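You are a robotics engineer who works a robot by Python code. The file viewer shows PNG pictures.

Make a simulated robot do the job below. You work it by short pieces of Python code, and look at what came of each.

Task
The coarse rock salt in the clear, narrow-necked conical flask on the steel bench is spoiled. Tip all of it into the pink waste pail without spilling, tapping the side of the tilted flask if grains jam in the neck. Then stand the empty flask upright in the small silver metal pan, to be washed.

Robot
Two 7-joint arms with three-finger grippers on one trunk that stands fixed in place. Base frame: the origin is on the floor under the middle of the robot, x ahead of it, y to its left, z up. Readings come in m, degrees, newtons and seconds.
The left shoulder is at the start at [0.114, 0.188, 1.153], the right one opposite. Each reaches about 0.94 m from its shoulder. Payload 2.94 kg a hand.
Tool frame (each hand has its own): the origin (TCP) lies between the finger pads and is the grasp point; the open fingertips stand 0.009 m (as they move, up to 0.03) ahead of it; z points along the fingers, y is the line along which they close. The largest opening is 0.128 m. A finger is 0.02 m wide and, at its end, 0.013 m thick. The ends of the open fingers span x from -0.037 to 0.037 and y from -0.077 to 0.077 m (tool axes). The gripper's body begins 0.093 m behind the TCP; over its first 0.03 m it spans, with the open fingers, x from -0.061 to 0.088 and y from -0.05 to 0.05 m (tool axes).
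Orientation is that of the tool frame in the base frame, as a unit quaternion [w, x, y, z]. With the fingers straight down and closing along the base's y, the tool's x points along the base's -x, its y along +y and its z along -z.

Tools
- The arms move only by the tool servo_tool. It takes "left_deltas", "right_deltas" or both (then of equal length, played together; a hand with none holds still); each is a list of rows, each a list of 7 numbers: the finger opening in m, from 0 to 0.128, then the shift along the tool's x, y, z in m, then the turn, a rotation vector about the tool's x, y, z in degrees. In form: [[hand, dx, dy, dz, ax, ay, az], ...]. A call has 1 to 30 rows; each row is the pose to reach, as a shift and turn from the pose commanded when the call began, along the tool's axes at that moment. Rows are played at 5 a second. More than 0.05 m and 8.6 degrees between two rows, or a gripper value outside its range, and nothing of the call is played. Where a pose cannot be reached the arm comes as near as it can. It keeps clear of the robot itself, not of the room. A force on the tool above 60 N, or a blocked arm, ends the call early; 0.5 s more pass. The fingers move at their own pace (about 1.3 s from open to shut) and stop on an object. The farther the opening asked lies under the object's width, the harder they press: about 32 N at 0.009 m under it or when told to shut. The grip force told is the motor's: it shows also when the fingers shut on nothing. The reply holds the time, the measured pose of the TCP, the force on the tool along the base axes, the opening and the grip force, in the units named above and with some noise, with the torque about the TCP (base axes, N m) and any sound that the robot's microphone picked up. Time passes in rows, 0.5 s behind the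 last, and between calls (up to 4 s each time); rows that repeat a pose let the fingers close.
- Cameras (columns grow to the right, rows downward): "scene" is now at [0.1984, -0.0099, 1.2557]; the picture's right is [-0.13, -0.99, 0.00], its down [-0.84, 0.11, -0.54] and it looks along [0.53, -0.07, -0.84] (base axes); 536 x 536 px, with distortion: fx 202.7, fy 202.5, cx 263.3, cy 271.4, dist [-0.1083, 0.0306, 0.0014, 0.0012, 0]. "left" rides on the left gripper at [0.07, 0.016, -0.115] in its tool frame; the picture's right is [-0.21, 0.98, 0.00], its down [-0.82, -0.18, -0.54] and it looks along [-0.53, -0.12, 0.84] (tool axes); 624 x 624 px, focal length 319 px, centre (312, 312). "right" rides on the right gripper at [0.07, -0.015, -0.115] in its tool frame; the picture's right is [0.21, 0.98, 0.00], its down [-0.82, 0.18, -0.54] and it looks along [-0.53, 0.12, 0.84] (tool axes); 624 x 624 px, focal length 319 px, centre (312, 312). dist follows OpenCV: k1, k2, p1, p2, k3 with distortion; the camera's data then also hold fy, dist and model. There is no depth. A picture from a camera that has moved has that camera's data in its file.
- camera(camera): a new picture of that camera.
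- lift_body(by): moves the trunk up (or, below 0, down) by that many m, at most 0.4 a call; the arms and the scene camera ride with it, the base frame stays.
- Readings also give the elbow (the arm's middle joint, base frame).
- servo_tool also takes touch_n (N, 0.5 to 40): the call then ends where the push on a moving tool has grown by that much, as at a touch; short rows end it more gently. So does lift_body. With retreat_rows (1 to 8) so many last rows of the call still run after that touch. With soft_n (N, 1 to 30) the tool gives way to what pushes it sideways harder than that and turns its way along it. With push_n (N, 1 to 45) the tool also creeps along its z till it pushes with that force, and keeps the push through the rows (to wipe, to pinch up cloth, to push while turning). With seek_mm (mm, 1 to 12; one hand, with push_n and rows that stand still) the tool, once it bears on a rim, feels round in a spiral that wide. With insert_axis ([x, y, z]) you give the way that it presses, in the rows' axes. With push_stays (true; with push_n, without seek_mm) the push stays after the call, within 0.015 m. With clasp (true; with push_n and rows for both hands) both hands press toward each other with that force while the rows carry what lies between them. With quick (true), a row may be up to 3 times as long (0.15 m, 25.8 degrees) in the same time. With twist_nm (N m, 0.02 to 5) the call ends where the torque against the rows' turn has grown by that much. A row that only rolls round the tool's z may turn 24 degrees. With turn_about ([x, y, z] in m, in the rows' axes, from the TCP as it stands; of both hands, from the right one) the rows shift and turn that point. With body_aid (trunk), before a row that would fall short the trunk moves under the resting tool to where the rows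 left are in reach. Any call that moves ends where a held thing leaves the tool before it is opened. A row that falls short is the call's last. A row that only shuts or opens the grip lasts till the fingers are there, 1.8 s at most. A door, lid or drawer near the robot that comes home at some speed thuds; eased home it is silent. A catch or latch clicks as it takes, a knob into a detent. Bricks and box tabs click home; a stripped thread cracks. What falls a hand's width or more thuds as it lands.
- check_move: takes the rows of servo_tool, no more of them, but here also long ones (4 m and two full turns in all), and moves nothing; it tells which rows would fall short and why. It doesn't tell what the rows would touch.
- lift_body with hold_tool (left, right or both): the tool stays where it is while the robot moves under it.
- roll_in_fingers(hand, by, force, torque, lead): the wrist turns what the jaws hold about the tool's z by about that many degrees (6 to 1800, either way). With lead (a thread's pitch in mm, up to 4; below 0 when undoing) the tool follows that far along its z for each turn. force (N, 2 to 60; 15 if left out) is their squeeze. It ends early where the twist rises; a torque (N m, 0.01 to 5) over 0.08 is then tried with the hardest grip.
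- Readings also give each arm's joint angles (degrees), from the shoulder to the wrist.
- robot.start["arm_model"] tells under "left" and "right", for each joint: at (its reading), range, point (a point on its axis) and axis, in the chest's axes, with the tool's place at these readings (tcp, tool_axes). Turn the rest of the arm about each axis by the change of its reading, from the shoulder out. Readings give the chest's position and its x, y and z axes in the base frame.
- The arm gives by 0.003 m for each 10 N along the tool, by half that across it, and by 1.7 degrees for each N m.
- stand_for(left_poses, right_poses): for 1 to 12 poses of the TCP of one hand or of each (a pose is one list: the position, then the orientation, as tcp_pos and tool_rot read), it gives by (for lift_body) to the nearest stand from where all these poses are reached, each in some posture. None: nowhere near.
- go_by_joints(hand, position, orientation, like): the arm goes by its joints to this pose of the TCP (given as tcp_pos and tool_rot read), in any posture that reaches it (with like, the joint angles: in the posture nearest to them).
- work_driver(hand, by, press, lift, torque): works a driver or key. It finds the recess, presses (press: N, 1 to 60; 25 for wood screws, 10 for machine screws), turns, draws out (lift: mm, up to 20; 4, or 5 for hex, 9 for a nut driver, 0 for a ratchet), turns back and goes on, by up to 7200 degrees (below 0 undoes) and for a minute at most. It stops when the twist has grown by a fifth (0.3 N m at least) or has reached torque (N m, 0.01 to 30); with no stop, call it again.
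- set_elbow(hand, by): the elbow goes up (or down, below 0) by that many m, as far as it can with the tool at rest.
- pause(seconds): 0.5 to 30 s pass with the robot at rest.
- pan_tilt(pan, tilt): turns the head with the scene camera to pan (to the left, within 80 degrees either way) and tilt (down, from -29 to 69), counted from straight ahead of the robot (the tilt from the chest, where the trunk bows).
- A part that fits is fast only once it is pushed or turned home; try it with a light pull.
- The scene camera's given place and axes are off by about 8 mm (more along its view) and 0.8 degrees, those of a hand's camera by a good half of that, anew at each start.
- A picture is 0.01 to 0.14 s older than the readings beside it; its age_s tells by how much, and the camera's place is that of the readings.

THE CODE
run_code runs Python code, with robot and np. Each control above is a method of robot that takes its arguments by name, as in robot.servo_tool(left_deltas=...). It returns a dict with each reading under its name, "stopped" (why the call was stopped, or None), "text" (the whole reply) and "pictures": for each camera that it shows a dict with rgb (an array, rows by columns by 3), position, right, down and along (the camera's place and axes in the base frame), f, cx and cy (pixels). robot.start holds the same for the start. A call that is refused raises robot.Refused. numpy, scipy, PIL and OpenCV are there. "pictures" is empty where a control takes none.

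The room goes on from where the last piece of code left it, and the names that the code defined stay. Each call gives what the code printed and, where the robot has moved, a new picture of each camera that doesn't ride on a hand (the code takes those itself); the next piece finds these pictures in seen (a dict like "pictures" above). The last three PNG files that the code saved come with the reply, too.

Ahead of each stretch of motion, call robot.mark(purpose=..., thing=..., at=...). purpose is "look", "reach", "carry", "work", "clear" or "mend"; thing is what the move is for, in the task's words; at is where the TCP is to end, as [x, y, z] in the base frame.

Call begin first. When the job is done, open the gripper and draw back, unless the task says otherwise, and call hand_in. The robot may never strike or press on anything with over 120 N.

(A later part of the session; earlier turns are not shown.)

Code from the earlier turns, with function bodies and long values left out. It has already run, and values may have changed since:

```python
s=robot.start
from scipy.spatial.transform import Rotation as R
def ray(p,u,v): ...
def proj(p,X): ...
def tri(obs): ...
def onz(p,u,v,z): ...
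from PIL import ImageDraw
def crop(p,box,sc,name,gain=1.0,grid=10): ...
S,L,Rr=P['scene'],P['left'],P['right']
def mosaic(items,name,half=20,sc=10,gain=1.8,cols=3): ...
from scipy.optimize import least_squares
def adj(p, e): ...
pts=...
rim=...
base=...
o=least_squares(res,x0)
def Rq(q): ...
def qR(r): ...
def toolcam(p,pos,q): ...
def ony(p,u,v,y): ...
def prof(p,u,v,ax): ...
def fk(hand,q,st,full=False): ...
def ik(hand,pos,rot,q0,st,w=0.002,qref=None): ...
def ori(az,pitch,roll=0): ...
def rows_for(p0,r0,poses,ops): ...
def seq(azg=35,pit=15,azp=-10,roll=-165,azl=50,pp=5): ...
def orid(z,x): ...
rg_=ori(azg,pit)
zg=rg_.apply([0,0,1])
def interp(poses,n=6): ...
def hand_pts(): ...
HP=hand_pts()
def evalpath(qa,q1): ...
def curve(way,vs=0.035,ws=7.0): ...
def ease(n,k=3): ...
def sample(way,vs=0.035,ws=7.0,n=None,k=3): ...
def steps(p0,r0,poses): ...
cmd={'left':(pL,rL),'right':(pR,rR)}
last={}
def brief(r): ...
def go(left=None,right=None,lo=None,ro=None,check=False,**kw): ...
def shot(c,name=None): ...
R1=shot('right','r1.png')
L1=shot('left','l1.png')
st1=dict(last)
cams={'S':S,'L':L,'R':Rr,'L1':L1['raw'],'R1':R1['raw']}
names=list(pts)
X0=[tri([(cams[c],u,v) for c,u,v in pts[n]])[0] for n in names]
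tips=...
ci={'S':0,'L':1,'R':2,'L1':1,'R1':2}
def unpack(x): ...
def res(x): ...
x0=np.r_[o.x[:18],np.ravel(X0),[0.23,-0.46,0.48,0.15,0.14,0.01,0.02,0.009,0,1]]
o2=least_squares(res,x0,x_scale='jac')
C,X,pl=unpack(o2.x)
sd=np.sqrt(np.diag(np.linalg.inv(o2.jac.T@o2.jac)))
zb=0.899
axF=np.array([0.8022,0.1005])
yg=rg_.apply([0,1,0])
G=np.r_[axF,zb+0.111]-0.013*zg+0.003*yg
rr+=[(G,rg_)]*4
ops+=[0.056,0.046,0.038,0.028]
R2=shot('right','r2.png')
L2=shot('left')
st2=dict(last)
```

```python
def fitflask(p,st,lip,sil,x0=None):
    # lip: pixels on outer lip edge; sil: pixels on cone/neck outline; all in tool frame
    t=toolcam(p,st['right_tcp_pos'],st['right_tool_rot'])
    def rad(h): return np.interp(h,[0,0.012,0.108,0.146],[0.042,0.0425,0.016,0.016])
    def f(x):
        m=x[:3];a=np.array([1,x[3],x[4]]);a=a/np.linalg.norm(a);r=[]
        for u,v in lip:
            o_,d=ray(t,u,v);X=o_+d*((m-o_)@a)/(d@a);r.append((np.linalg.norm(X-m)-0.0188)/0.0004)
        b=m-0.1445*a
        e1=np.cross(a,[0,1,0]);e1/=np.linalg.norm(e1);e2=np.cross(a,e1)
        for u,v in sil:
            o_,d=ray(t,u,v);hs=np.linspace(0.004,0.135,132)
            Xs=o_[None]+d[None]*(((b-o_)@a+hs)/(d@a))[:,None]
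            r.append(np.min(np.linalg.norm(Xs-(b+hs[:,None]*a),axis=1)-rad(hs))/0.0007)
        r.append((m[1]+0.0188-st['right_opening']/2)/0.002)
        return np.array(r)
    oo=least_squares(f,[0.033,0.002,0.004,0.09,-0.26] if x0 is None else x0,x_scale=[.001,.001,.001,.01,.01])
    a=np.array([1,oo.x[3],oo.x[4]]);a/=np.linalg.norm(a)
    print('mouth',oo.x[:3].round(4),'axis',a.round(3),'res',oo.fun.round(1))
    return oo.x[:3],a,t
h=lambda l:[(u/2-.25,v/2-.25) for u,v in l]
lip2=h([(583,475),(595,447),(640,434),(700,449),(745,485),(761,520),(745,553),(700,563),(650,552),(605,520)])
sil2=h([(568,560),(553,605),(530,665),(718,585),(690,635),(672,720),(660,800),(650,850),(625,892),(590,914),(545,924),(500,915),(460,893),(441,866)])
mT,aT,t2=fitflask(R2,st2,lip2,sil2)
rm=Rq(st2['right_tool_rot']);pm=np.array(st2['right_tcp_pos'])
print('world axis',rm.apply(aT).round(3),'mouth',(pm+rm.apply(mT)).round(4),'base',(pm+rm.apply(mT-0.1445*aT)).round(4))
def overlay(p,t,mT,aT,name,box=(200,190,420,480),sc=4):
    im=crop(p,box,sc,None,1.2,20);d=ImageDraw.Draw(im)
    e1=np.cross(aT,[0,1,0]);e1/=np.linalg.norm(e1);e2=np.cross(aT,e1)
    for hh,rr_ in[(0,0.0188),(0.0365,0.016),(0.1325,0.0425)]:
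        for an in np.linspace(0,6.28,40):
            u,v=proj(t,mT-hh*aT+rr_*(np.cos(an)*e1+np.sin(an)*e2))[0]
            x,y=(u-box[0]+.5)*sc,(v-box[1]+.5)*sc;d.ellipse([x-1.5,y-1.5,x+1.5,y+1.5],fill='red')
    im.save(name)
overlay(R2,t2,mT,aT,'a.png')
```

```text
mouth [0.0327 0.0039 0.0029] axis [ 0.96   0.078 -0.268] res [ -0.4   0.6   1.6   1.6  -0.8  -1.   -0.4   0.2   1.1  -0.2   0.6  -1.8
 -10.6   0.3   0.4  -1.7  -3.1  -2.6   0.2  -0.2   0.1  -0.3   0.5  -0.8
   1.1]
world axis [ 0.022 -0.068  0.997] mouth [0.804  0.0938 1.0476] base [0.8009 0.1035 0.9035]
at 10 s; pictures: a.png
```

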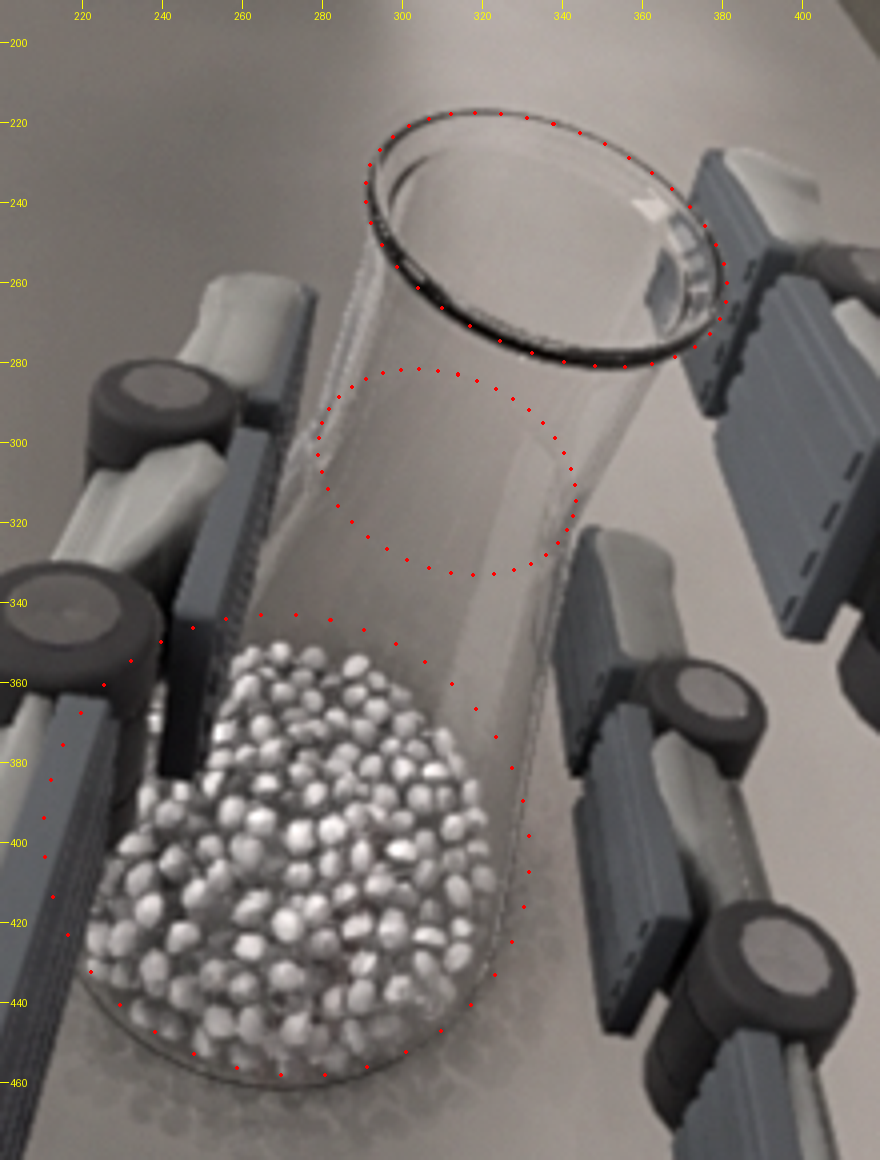

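```python
PAIL=np.array([0.2315,-0.464]);zr=0.49
def atmouth(M,r): return (np.array(M)-r.apply(mT),r)
def tilt(r): return np.degrees(np.arccos(r.apply(aT)[2]))
azp=-5
def pourpose(roll):
    pitch=np.interp(roll,[75,120,170],[13,9,4])
    M=[np.interp(roll,[75,170],[0.238,0.245]),np.interp(roll,[75,120,170],[-0.42,-0.43,-0.448]),np.interp(roll,[75,110,170],[0.625,0.59,0.582])]
    return atmouth(M,ori(azp,pitch,roll))
for ro in (75,90,105,120,135,150,170):
    p,r_=pourpose(ro);HP2=np.r_[HP[:18]*[1,.7,1],[[0.1,-0.015,-0.125],[0.085,-0.035,-0.125],[0.085,0.005,-0.125]],[[x,y,z] for x,y in[(.05,0),(-.065,0),(0,.07),(0,-.06),(.04,.06)] for z in(-.1,-.16,-.24)]]
    print(ro,p.round(3),round(tilt(r_),1),r_.apply(aT).round(2),'low',(p+r_.apply(HP2))[:,2].min().round(3))
Gc=cmd['right'][0]
wayC=[cmd['right'],(Gc+[-0.004,-0.008,0.04],ori(31,15)),(np.array([0.755,-0.06,1.065]),ori(22,15)),(np.array([0.69,-0.22,0.98]),ori(10,15)),(np.array([0.56,-0.35,0.84]),ori(0,15,3)),(np.array([0.39,-0.40,0.715]),ori(azp,15,30)),pourpose(75)]
rr=sample(wayC,vs=0.04,ws=7.5,n=30)
go(right=rr,ro=0.028,check=True)
for p,r_ in rr: 
    b=p+r_.apply(mT-0.1445*aT);print(b.round(3),round((b[0]+b[1]-0.787)/1.414,3),round(tilt(r_)),end=' | ')
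print()
back=[pourpose(120),pourpose(170),pourpose(120),pourpose(75),wayC[5],wayC[4],(np.array([0.69,-0.20,1.01]),ori(10,15)),(np.array([0.72,0.0,1.09]),ori(28,15)),(np.array([0.66,0.2,1.10]),ori(42,15)),(np.array([0.61,0.31,1.09]),ori(48,15)),(np.array([0.61,0.31,1.015]),ori(48,15))]
go(right=wayC[1:]+back,ro=0.028,check=True)
```

```text
75 [ 0.237 -0.387  0.621] 76.8 [-0.3  -0.92  0.23] low 0.557
90 [ 0.24  -0.391  0.614] 91.3 [-0.36 -0.93 -0.02] low 0.558
105 [ 0.242 -0.396  0.608] 105.7 [-0.4  -0.88 -0.27] low 0.543
120 [ 0.244 -0.404  0.609] 119.9 [-0.42 -0.76 -0.5 ] low 0.541
135 [ 0.245 -0.415  0.613] 133.9 [-0.41 -0.59 -0.69] low 0.546
150 [ 0.245 -0.428  0.615] 146.9 [-0.39 -0.38 -0.84] low 0.55
170 [ 0.245 -0.446  0.615] 159.7 [-0.34 -0.06 -0.94] low 0.528
R (np.float64(0.047), np.float64(7.62), 30)
every row is in reach
[0.799 0.104 0.912] 0.082 5 | [0.798 0.099 0.934] 0.078 5 | [0.794 0.088 0.943] 0.067 5 | [0.786 0.053 0.948] 0.037 5 | [0.777 0.007 0.951] -0.002 4 | [ 0.767 -0.038  0.952] -0.041 5 | [ 0.756 -0.075  0.948] -0.075 5 | [ 0.745 -0.11   0.935] -0.108 5 | [ 0.732 -0.145  0.915] -0.141 5 | [ 0.719 -0.177  0.892] -0.174 5 | [ 0.703 -0.207  0.869] -0.206 5 | [ 0.686 -0.235  0.848] -0.237 4 | [ 0.667 -0.262  0.825] -0.27 4 | [ 0.645 -0.287  0.8  ] -0.303 4 | [ 0.622 -0.308  0.775] -0.335 4 | [ 0.597 -0.326  0.75 ] -0.365 6 | [ 0.572 -0.337  0.726] -0.391 8 | [ 0.544 -0.345  0.703] -0.416 10 | [ 0.514 -0.351  0.681] -0.441 14 | [ 0.483 -0.353  0.659] -0.465 19 | [ 0.452 -0.352  0.64 ] -0.486 25 | [ 0.424 -0.346  0.625] -0.502 31 | [ 0.399 -0.337  0.613] -0.513 37 | [ 0.375 -0.327  0.604] -0.522 44 | [ 0.353 -0.317  0.597] -0.531 51 | [ 0.331 -0.308  0.593] -0.54 59 | [ 0.311 -0.299  0.591] -0.548 66 | [ 0.296 -0.293  0.591] -0.554 71 | [ 0.287 -0.289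  0.592] -0.558 75 | [ 0.282 -0.286  0.592] -0.56 77 | 
R (np.float64(0.2613), np.float64(50.23), 17)
every row is in reach
at 10 s; pictures: scene
```

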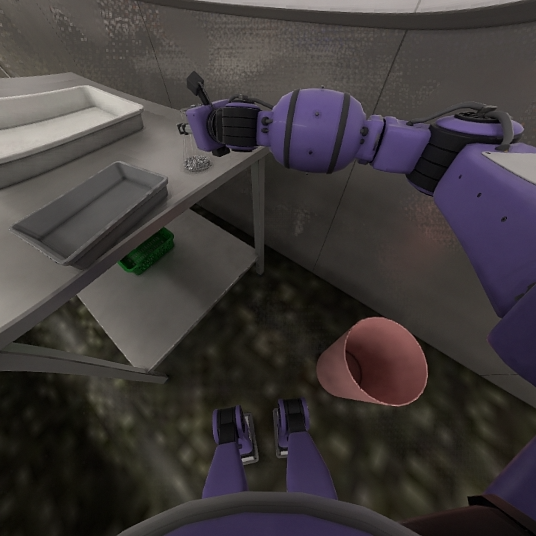

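```python
def pourpose(roll):
    pitch=np.interp(roll,[75,120,170],[13,9,4])
    M=[np.interp(roll,[75,170],[0.25,0.25]),np.interp(roll,[75,120,170],[-0.42,-0.43,-0.448]),np.interp(roll,[75,110,170],[0.62,0.588,0.582])]
    return atmouth(M,ori(azp,pitch,roll))
wayC[-1]=pourpose(75)
rr=sample(wayC,vs=0.04,ws=7.5,n=30)
if go(right=rr,ro=0.028,check=True):
    robot.mark(purpose='carry',thing='conical flask to the pink waste pail',at=[float(v) for v in rr[-1][0]])
    r=go(right=rr,ro=0.028)
R3=shot('right','r3.png');st3=dict(last);S3=shot('scene')
crop(S3,(290,270,490,470),6,'s3.png',1.5,20)
```

```text
R (np.float64(0.047), np.float64(7.62), 30)
every row is in reach
R (np.float64(0.047), np.float64(7.62), 30)
stopped None; time 16.1; left_tcp_pos [0.4288, 0.3487, 1.1886]; left_wrist_force [-0.2, -0.2, -0.1]; left_torque [-0.01, -0.01, -0.01]; left_opening 0.1282; left_gripper_force 0.1; left_joint angles [124.8, 111.2, -53.0, 117.0, -63.9, 111.1, -137.9]; left_elbow [0.1689, 0.5308, 1.2585]; right_tcp_pos [0.2486, -0.3867, 0.6165]; right_wrist_force [-0.3, 0.1, -1.5]; right_torque [-0.14, 0.06, -0.01]; right_opening 0.041; right_gripper_force 31.5; right_joint angles [13.5, 68.4, -78.3, 100.3, -83.8, -88.1, 42.9]; right_elbow [0.0623, -0.5211, 0.9666]; 
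>> right joints allow a turn about the tool's z of: [130.0, -210.0]
at 17 s; pictures: scene, r3.png, s3.png
```

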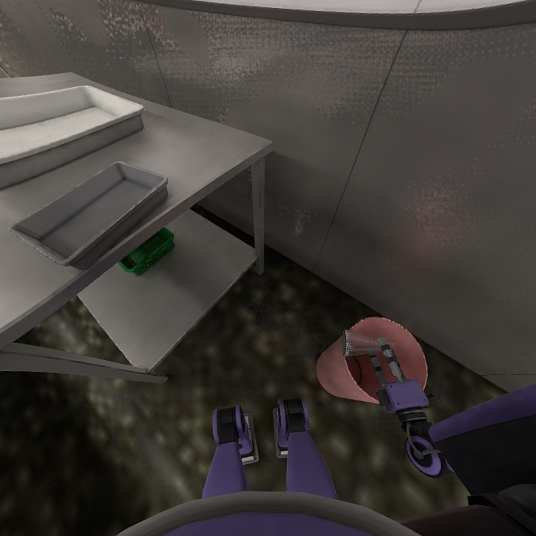

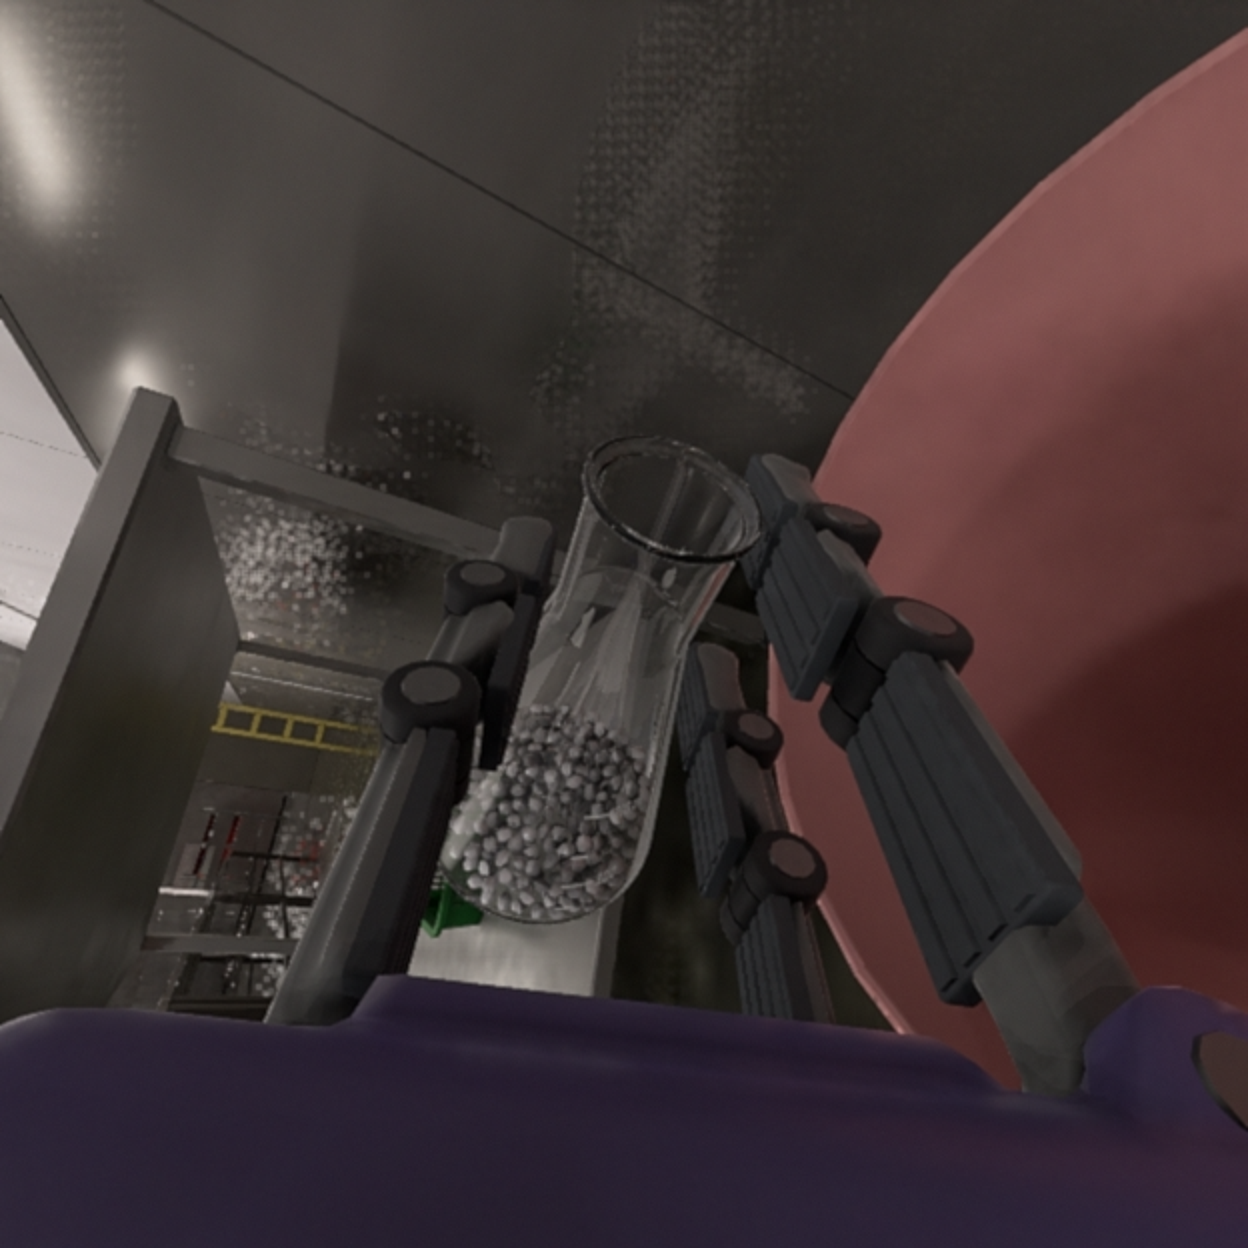

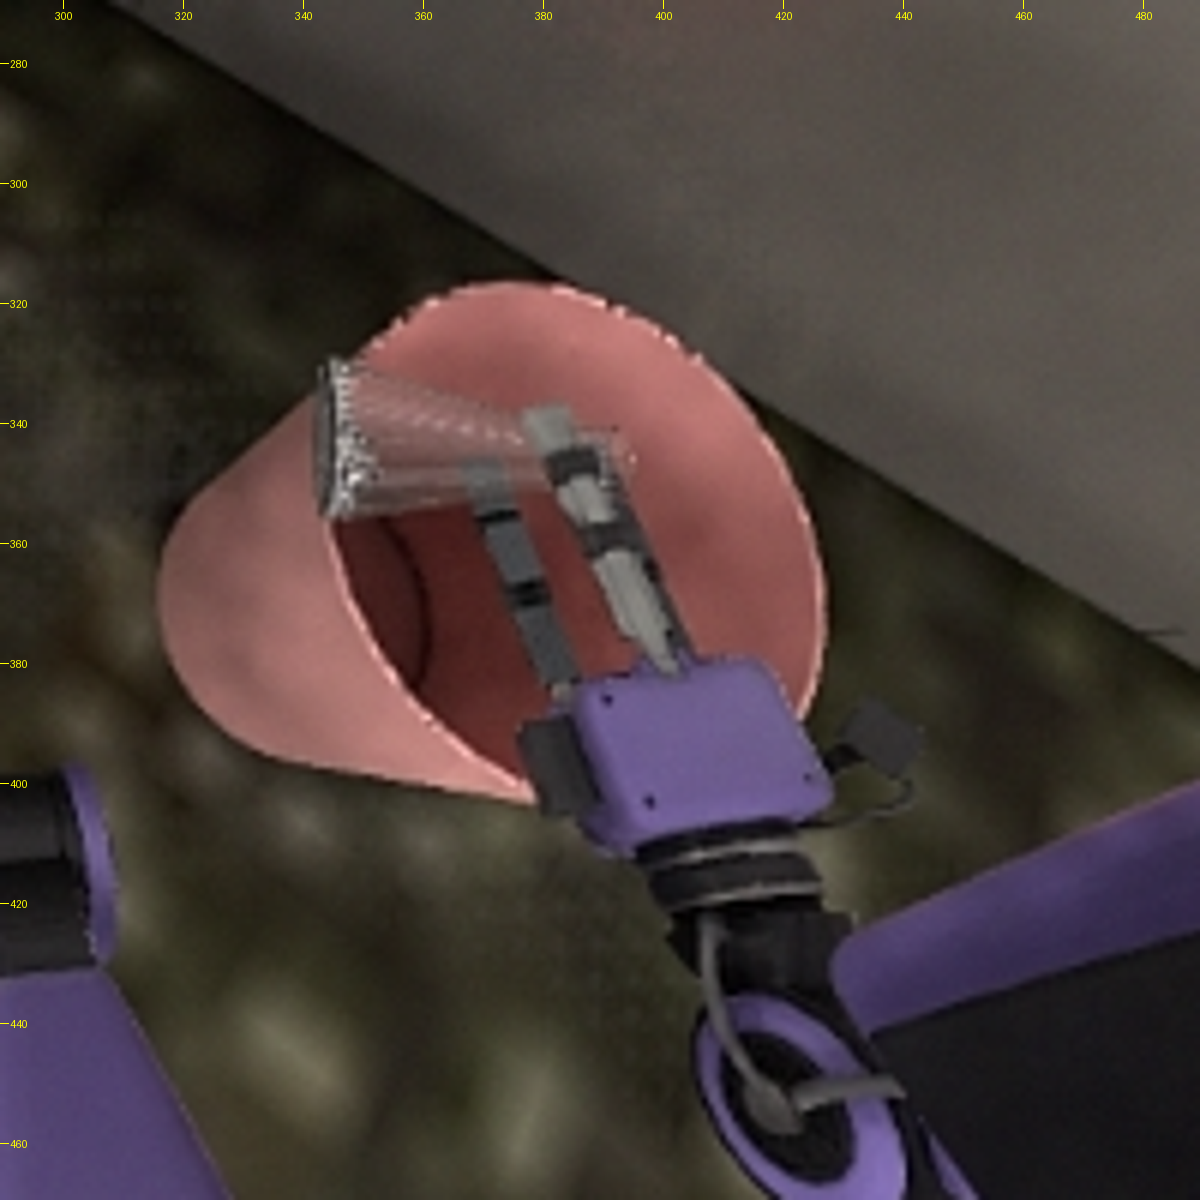

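```python
rp=h([(1240,35),(1140,100),(1037,185),(952,272),(882,358),(832,440),(768,700),(783,800),(812,890),(865,980),(900,1030)])
for z in(0.48,0.49,0.50):
    print(z,[round(float(np.linalg.norm(onz(R3,u,v,z)[:2]-PAIL)),3) for u,v in rp])
def f(x):
    return np.r_[[(np.linalg.norm(onz(R3,u,v,x[2])[:2]-x[:2])-x[3]-0.002)/0.002 for u,v in rp],[(np.linalg.norm(onz(C['S'],u,v,x[2])[:2]-x[:2])-x[3])/0.004 for u,v in rim['S']]]
oo=least_squares(f,[.23,-.46,.49,.15]);print(oo.x,oo.fun.round(1))
```

```text
0.48 [0.169, 0.174, 0.177, 0.178, 0.181, 0.183, 0.18, 0.176, 0.174, 0.169, 0.167]
0.49 [0.157, 0.161, 0.163, 0.165, 0.167, 0.169, 0.169, 0.166, 0.165, 0.161, 0.16]
0.5 [0.145, 0.148, 0.15, 0.151, 0.153, 0.155, 0.157, 0.156, 0.156, 0.154, 0.153]
[ 0.23217858 -0.45900209  0.50055725  0.14859861] [-1.6 -0.3  0.1  0.1  0.8  1.   0.9  0.1  0.  -1.1 -1.2  0.1 -0.  -0.1
 -0.4 -0.6  0.3  0.2 -0.1  0.5  0.7  0.4  0.3  1.   0.1  0.2]
at 17 s; pictures: none, as the robot has not moved
```

```python
PAIL=np.array([0.232,-0.459]);zr=0.50
def pourpose(roll):
    pitch=np.interp(roll,[75,120,170],[13,9,4])
    M=[0.25,np.interp(roll,[75,120,170],[-0.42,-0.43,-0.448]),np.interp(roll,[75,110,170],[0.62,0.592,0.588])]
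    return atmouth(M,ori(azp,pitch,roll))
rolls=[78,83,89,95,100,104,108,111,114,117,120,123,126,129,132,134,136]
rr=[pourpose(x) for x in rolls]
if go(right=rr,ro=0.028,check=True):
    robot.mark(purpose='work',thing='rock salt into the pink waste pail',at=[float(v) for v in rr[-1][0]])
    r=go(right=rr,ro=0.028)
R4=shot('right','r4.png');S4=shot('scene')
crop(S4,(290,270,490,470),6,'s4.png',1.5,20)
```

```text
R (np.float64(0.0025), np.float64(6.02), 17)
every row is in reach
R (np.float64(0.0025), np.float64(6.02), 17)
stopped None; time 22.5; left_tcp_pos [0.4288, 0.3487, 1.1886]; left_wrist_force [0.1, -0.3, -0.1]; left_torque [0.0, -0.01, 0.0]; left_opening 0.1282; left_gripper_force 0.0; left_joint angles [124.8, 111.2, -52.9, 117.0, -63.9, 111.2, -137.9]; left_elbow [0.1711, 0.5342, 1.264]; right_tcp_pos [0.2532, -0.4163, 0.6138]; right_wrist_force [0.3, 0.7, -1.6]; right_torque [-0.06, 0.04, 0.0]; right_opening 0.041; right_gripper_force 30.6; right_joint angles [12.8, 66.6, -76.4, 92.7, -87.1, -91.4, 110.0]; right_elbow [0.0556, -0.5185, 0.9566]; 
>> right joints allow a turn about the tool's z of: [60.0, -280.0]
at 24 s; pictures: scene, r4.png, s4.png
```

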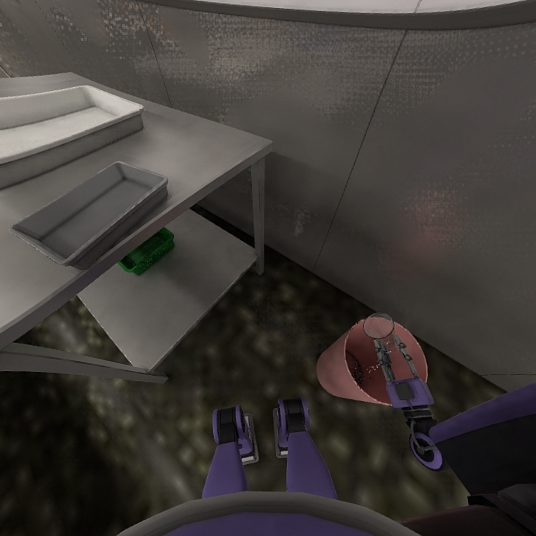

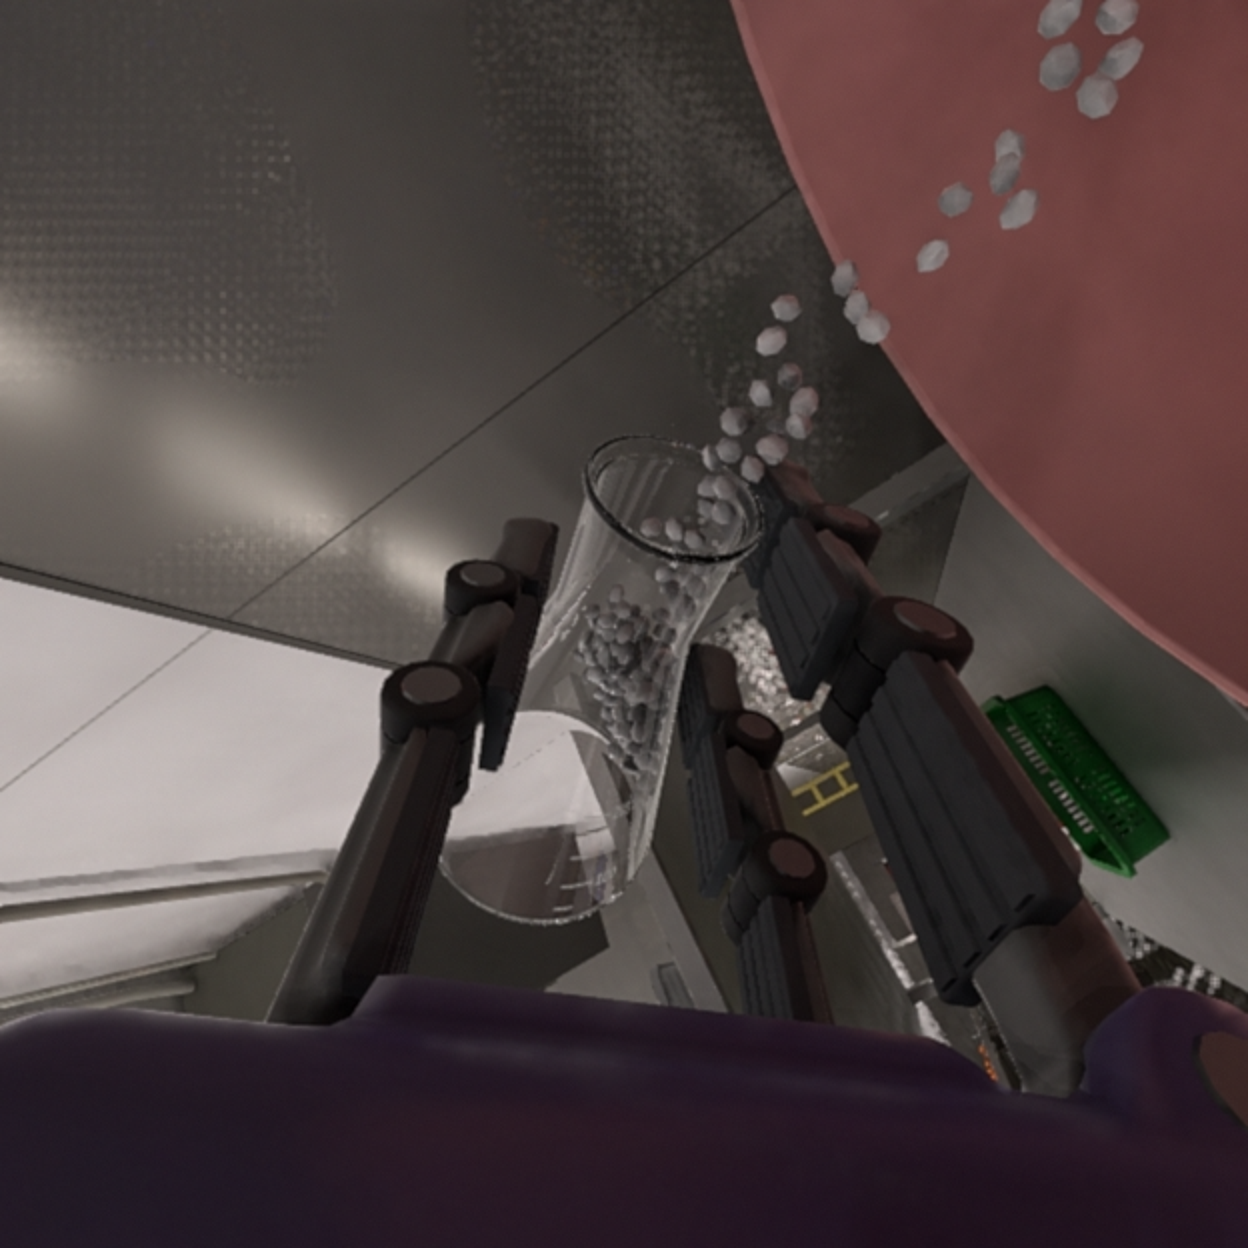

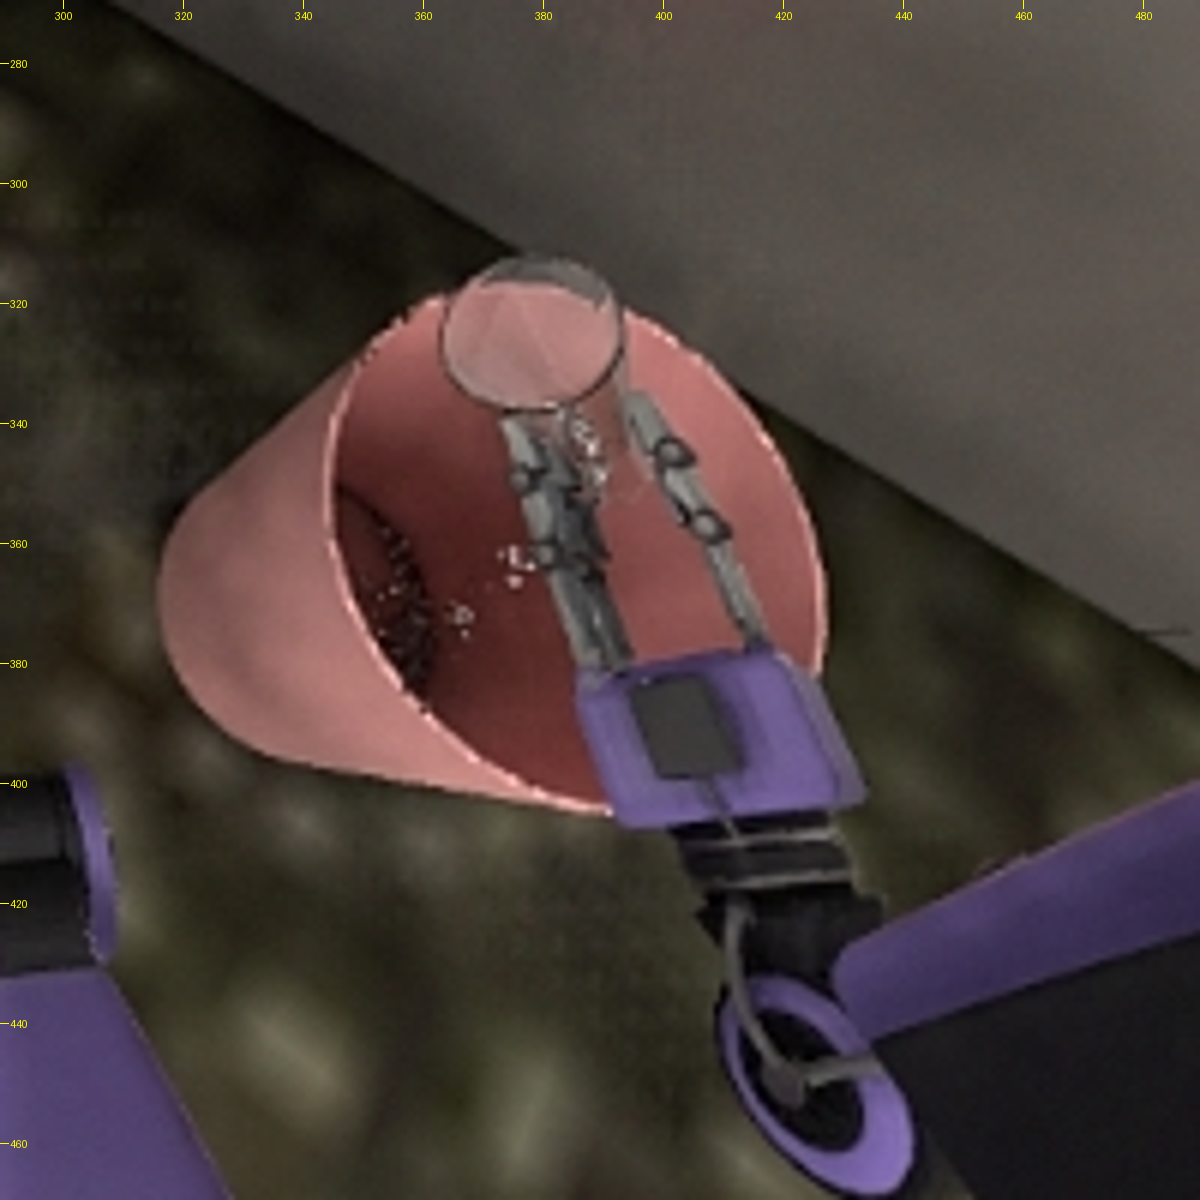

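```python
R5=shot('right','r5.png');S5=shot('scene')
crop(S5,(290,270,490,470),6,'s5.png',1.5,20)
crop(R5,(200,190,420,480),4,'a.png',1.7,20)
```

```text
at 25 s; pictures: r5.png, s5.png, a.png
```

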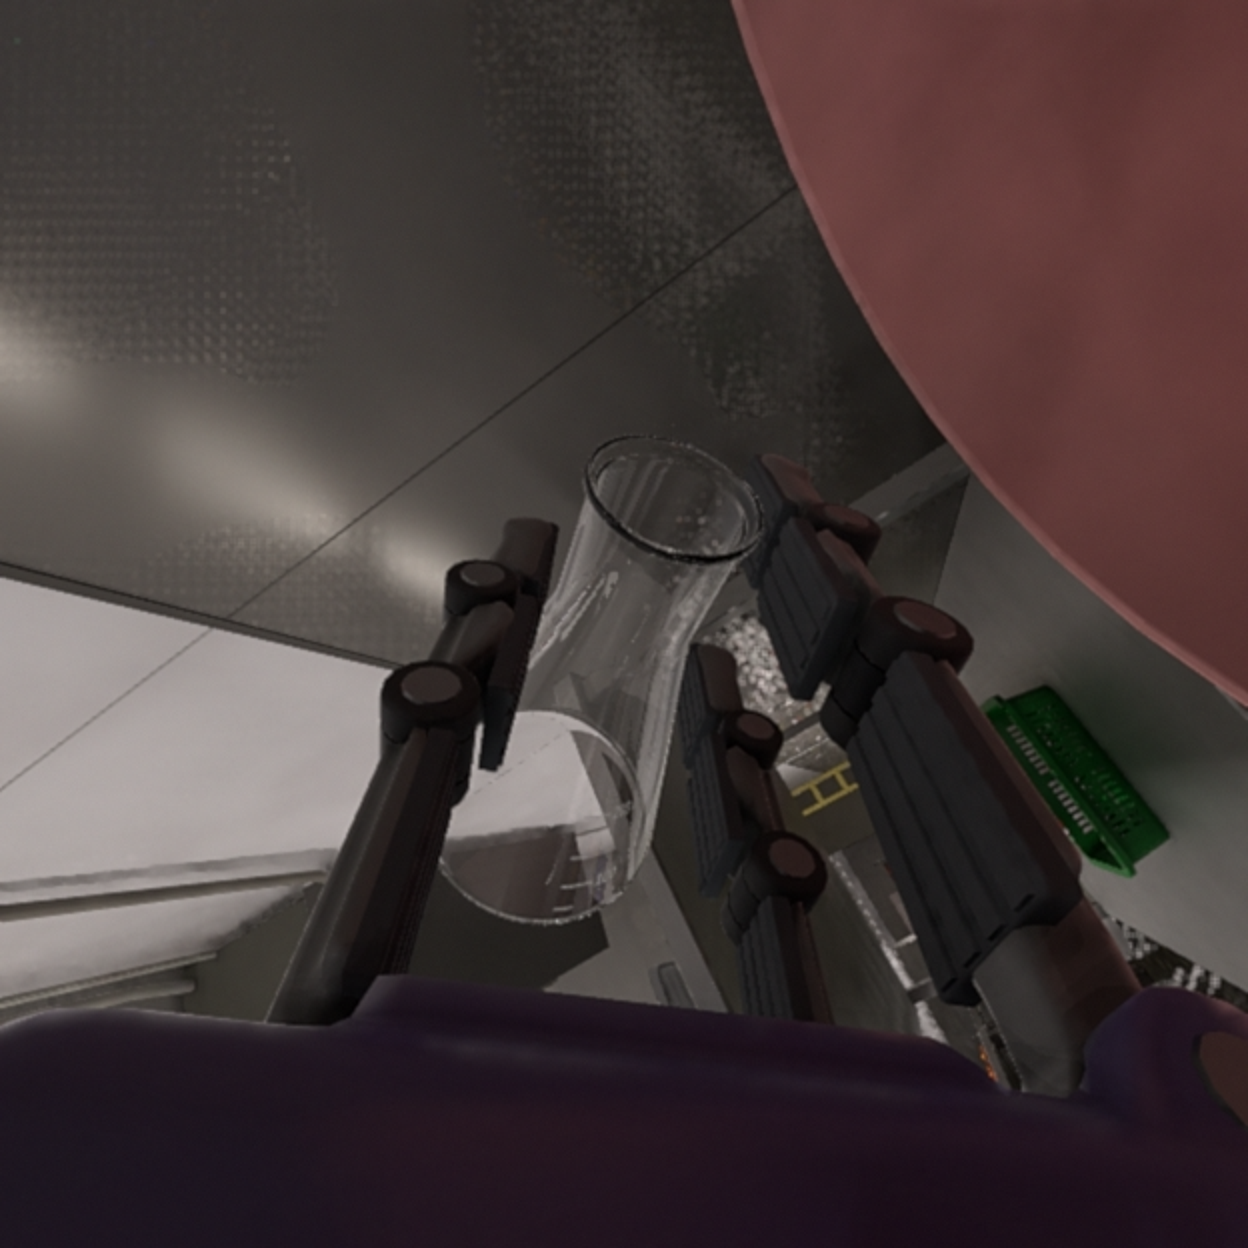

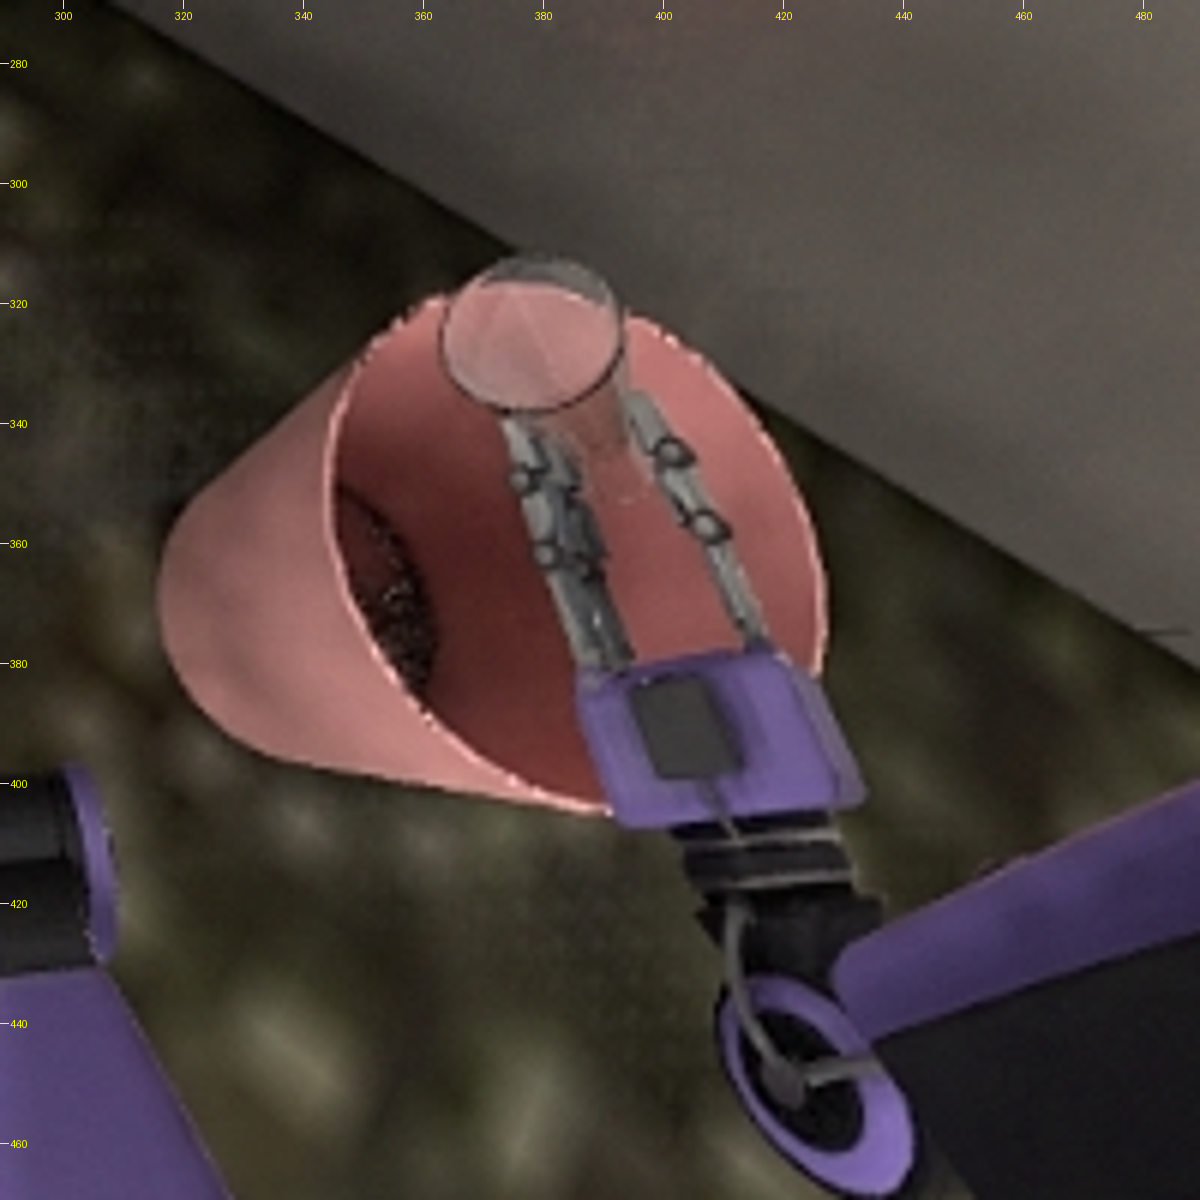

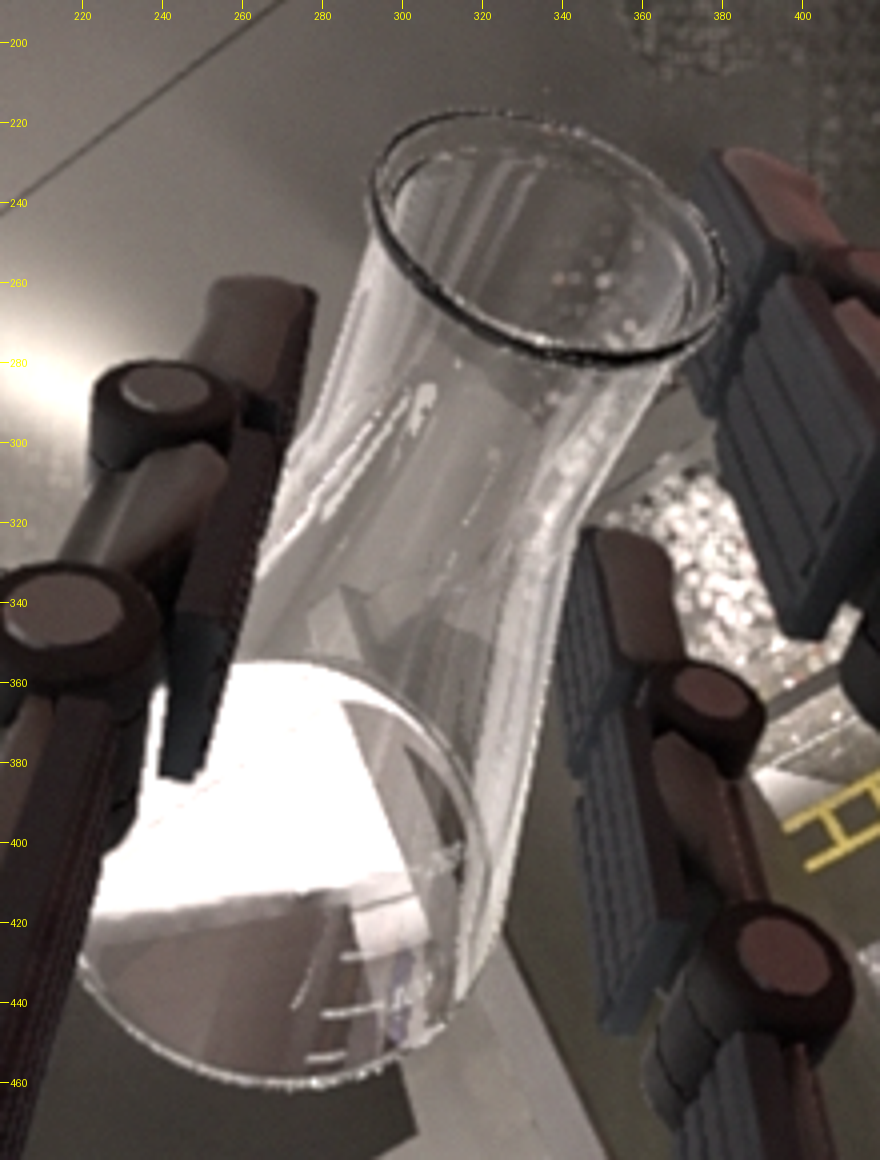

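```python
def upright(az,aT):
    r0=ori(az,15);a=r0.apply(aT);v=np.cross(a,[0,0,1.]);return R.from_rotvec(v/np.linalg.norm(v)*np.arcsin(np.linalg.norm(v)))*r0
SPOT=np.array([0.632,0.308]);zf=0.903
rU=upright(48,aT)
def atbase(B,r): return (np.array(B)-r.apply(mT-0.1445*aT),r)
HOV=atbase([*SPOT,0.978],rU)
wayB=[cmd['right'],(np.array([0.33,-0.41,0.675]),ori(azp,11,100)),(np.array([0.53,-0.34,0.83]),ori(0,15,45)),(np.array([0.67,-0.18,1.0]),ori(12,15,6)),(np.array([0.695,0.02,1.088]),ori(28,15,-3)),(np.array([0.665,0.19,1.095]),ori(41,15,-4)),HOV]
rr=sample(wayB,vs=0.042,ws=7.3,n=30,k=2)
for p,r_ in rr: 
    b=p+r_.apply(mT-0.1445*aT);print(b.round(3),round((b[0]+b[1]-0.782)/1.414,3),round(tilt(r_)),end=' | ')
print()
stp=steps(*cmd['right'],rr)
ok=go(right=rr,ro=0.028,check=True)
go(right=wayB[1:]+[atbase([*SPOT,0.895],rU),(HOV[0]-0.12*rU.apply([0,0,1])-[0,0,0.05],rU)],ro=0.028,check=True)
```

```text
[ 0.314 -0.349  0.692] -0.577 132 | [ 0.324 -0.341  0.691] -0.565 127 | [ 0.341 -0.331  0.691] -0.546 120 | [ 0.358 -0.322  0.691] -0.527 112 | [ 0.377 -0.314  0.692] -0.509 104 | [ 0.396 -0.307  0.693] -0.49 96 | [ 0.419 -0.3    0.697] -0.469 89 | [ 0.444 -0.292  0.703] -0.446 81 | [ 0.47  -0.284  0.711] -0.422 73 | [ 0.496 -0.276  0.722] -0.398 66 | [ 0.521 -0.269  0.733] -0.374 58 | [ 0.545 -0.262  0.747] -0.353 50 | [ 0.567 -0.255  0.763] -0.332 43 | [ 0.592 -0.244  0.784] -0.307 35 | [ 0.618 -0.229  0.808] -0.277 28 | [ 0.643 -0.21   0.835] -0.247 21 | [ 0.664 -0.188  0.861] -0.216 16 | [ 0.678 -0.163  0.885] -0.189 11 | [ 0.686 -0.133  0.908] -0.161 7 | [ 0.694 -0.096  0.932] -0.13 5 | [ 0.7   -0.053  0.953] -0.095 3 | [ 0.704 -0.009  0.968] -0.061 2 | [0.705 0.036 0.975] -0.029 2 | [0.701 0.082 0.978] 0.001 1 | [0.692 0.129 0.98 ] 0.028 1 | [0.68  0.176 0.981] 0.053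 1 | [0.668 0.221 0.981] 0.076 1 | [0.652 0.265 0.98 ] 0.095 0 | [0.639 0.294 0.979] 0.106 0 | [0.632 0.308 0.978] 0.112 0 | 
R (np.float64(0.0511), np.float64(8.41), 30)
every row is in reach
R (np.float64(0.2722), np.float64(56.45), 8)
every row is in reach
at 25 s; pictures: scene
```

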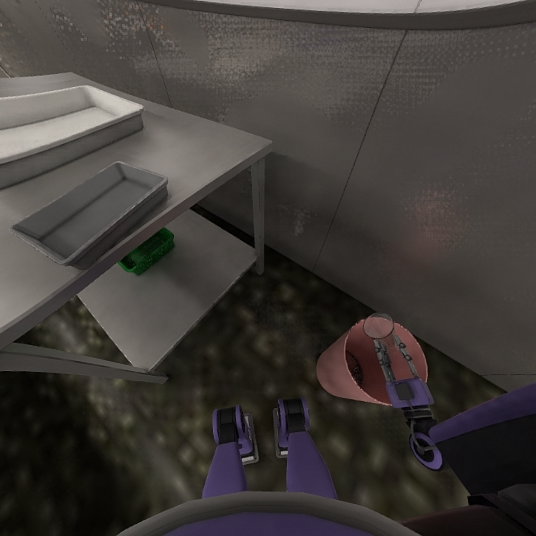

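```python
wayB=[cmd['right'],(np.array([0.33,-0.405,0.675]),ori(azp,11,100)),(np.array([0.52,-0.325,0.835]),ori(0,15,45)),(np.array([0.655,-0.16,1.0]),ori(12,15,6)),(np.array([0.68,0.03,1.09]),ori(28,15,-3)),(np.array([0.655,0.19,1.097]),ori(41,15,-4)),HOV]
rr=sample(wayB,vs=0.042,ws=7.3,n=30,k=2)
stp=steps(*cmd['right'],rr)
if stp[0]<0.0499 and stp[1]<8.55 and go(right=rr,ro=0.028,check=True):
    robot.mark(purpose='carry',thing='empty flask to the small silver metal pan',at=[float(v) for v in rr[-1][0]])
    r=go(right=rr,ro=0.028)
    R6=shot('right','r6.png');L6=shot('left','l6.png');st6=dict(last)
else: print(stp)
```

```text
R (np.float64(0.0498), np.float64(8.31), 30)
every row is in reach
R (np.float64(0.0498), np.float64(8.31), 30)
stopped None; time 31.3; left_tcp_pos [0.4288, 0.3488, 1.1886]; left_wrist_force [-0.3, -0.3, 0.1]; left_torque [0.0, 0.03, -0.02]; left_opening 0.1282; left_gripper_force 0.1; left_joint angles [121.5, 111.2, -49.4, 116.8, -63.7, 111.3, -137.9]; left_elbow [0.1711, 0.5342, 1.264]; right_tcp_pos [0.6211, 0.3002, 1.0916]; right_wrist_force [0.0, -0.5, -1.5]; right_torque [-0.01, -0.01, -0.01]; right_opening 0.041; right_gripper_force 31.4; right_joint angles [117.0, 32.7, -71.8, 105.2, 20.1, -53.8, -110.0]; right_elbow [0.4805, -0.2046, 1.1391]; 
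>> right joints allow a turn about the tool's z of: [360.0, -110.0]
at 31 s; pictures: scene, r6.png, l6.png
```

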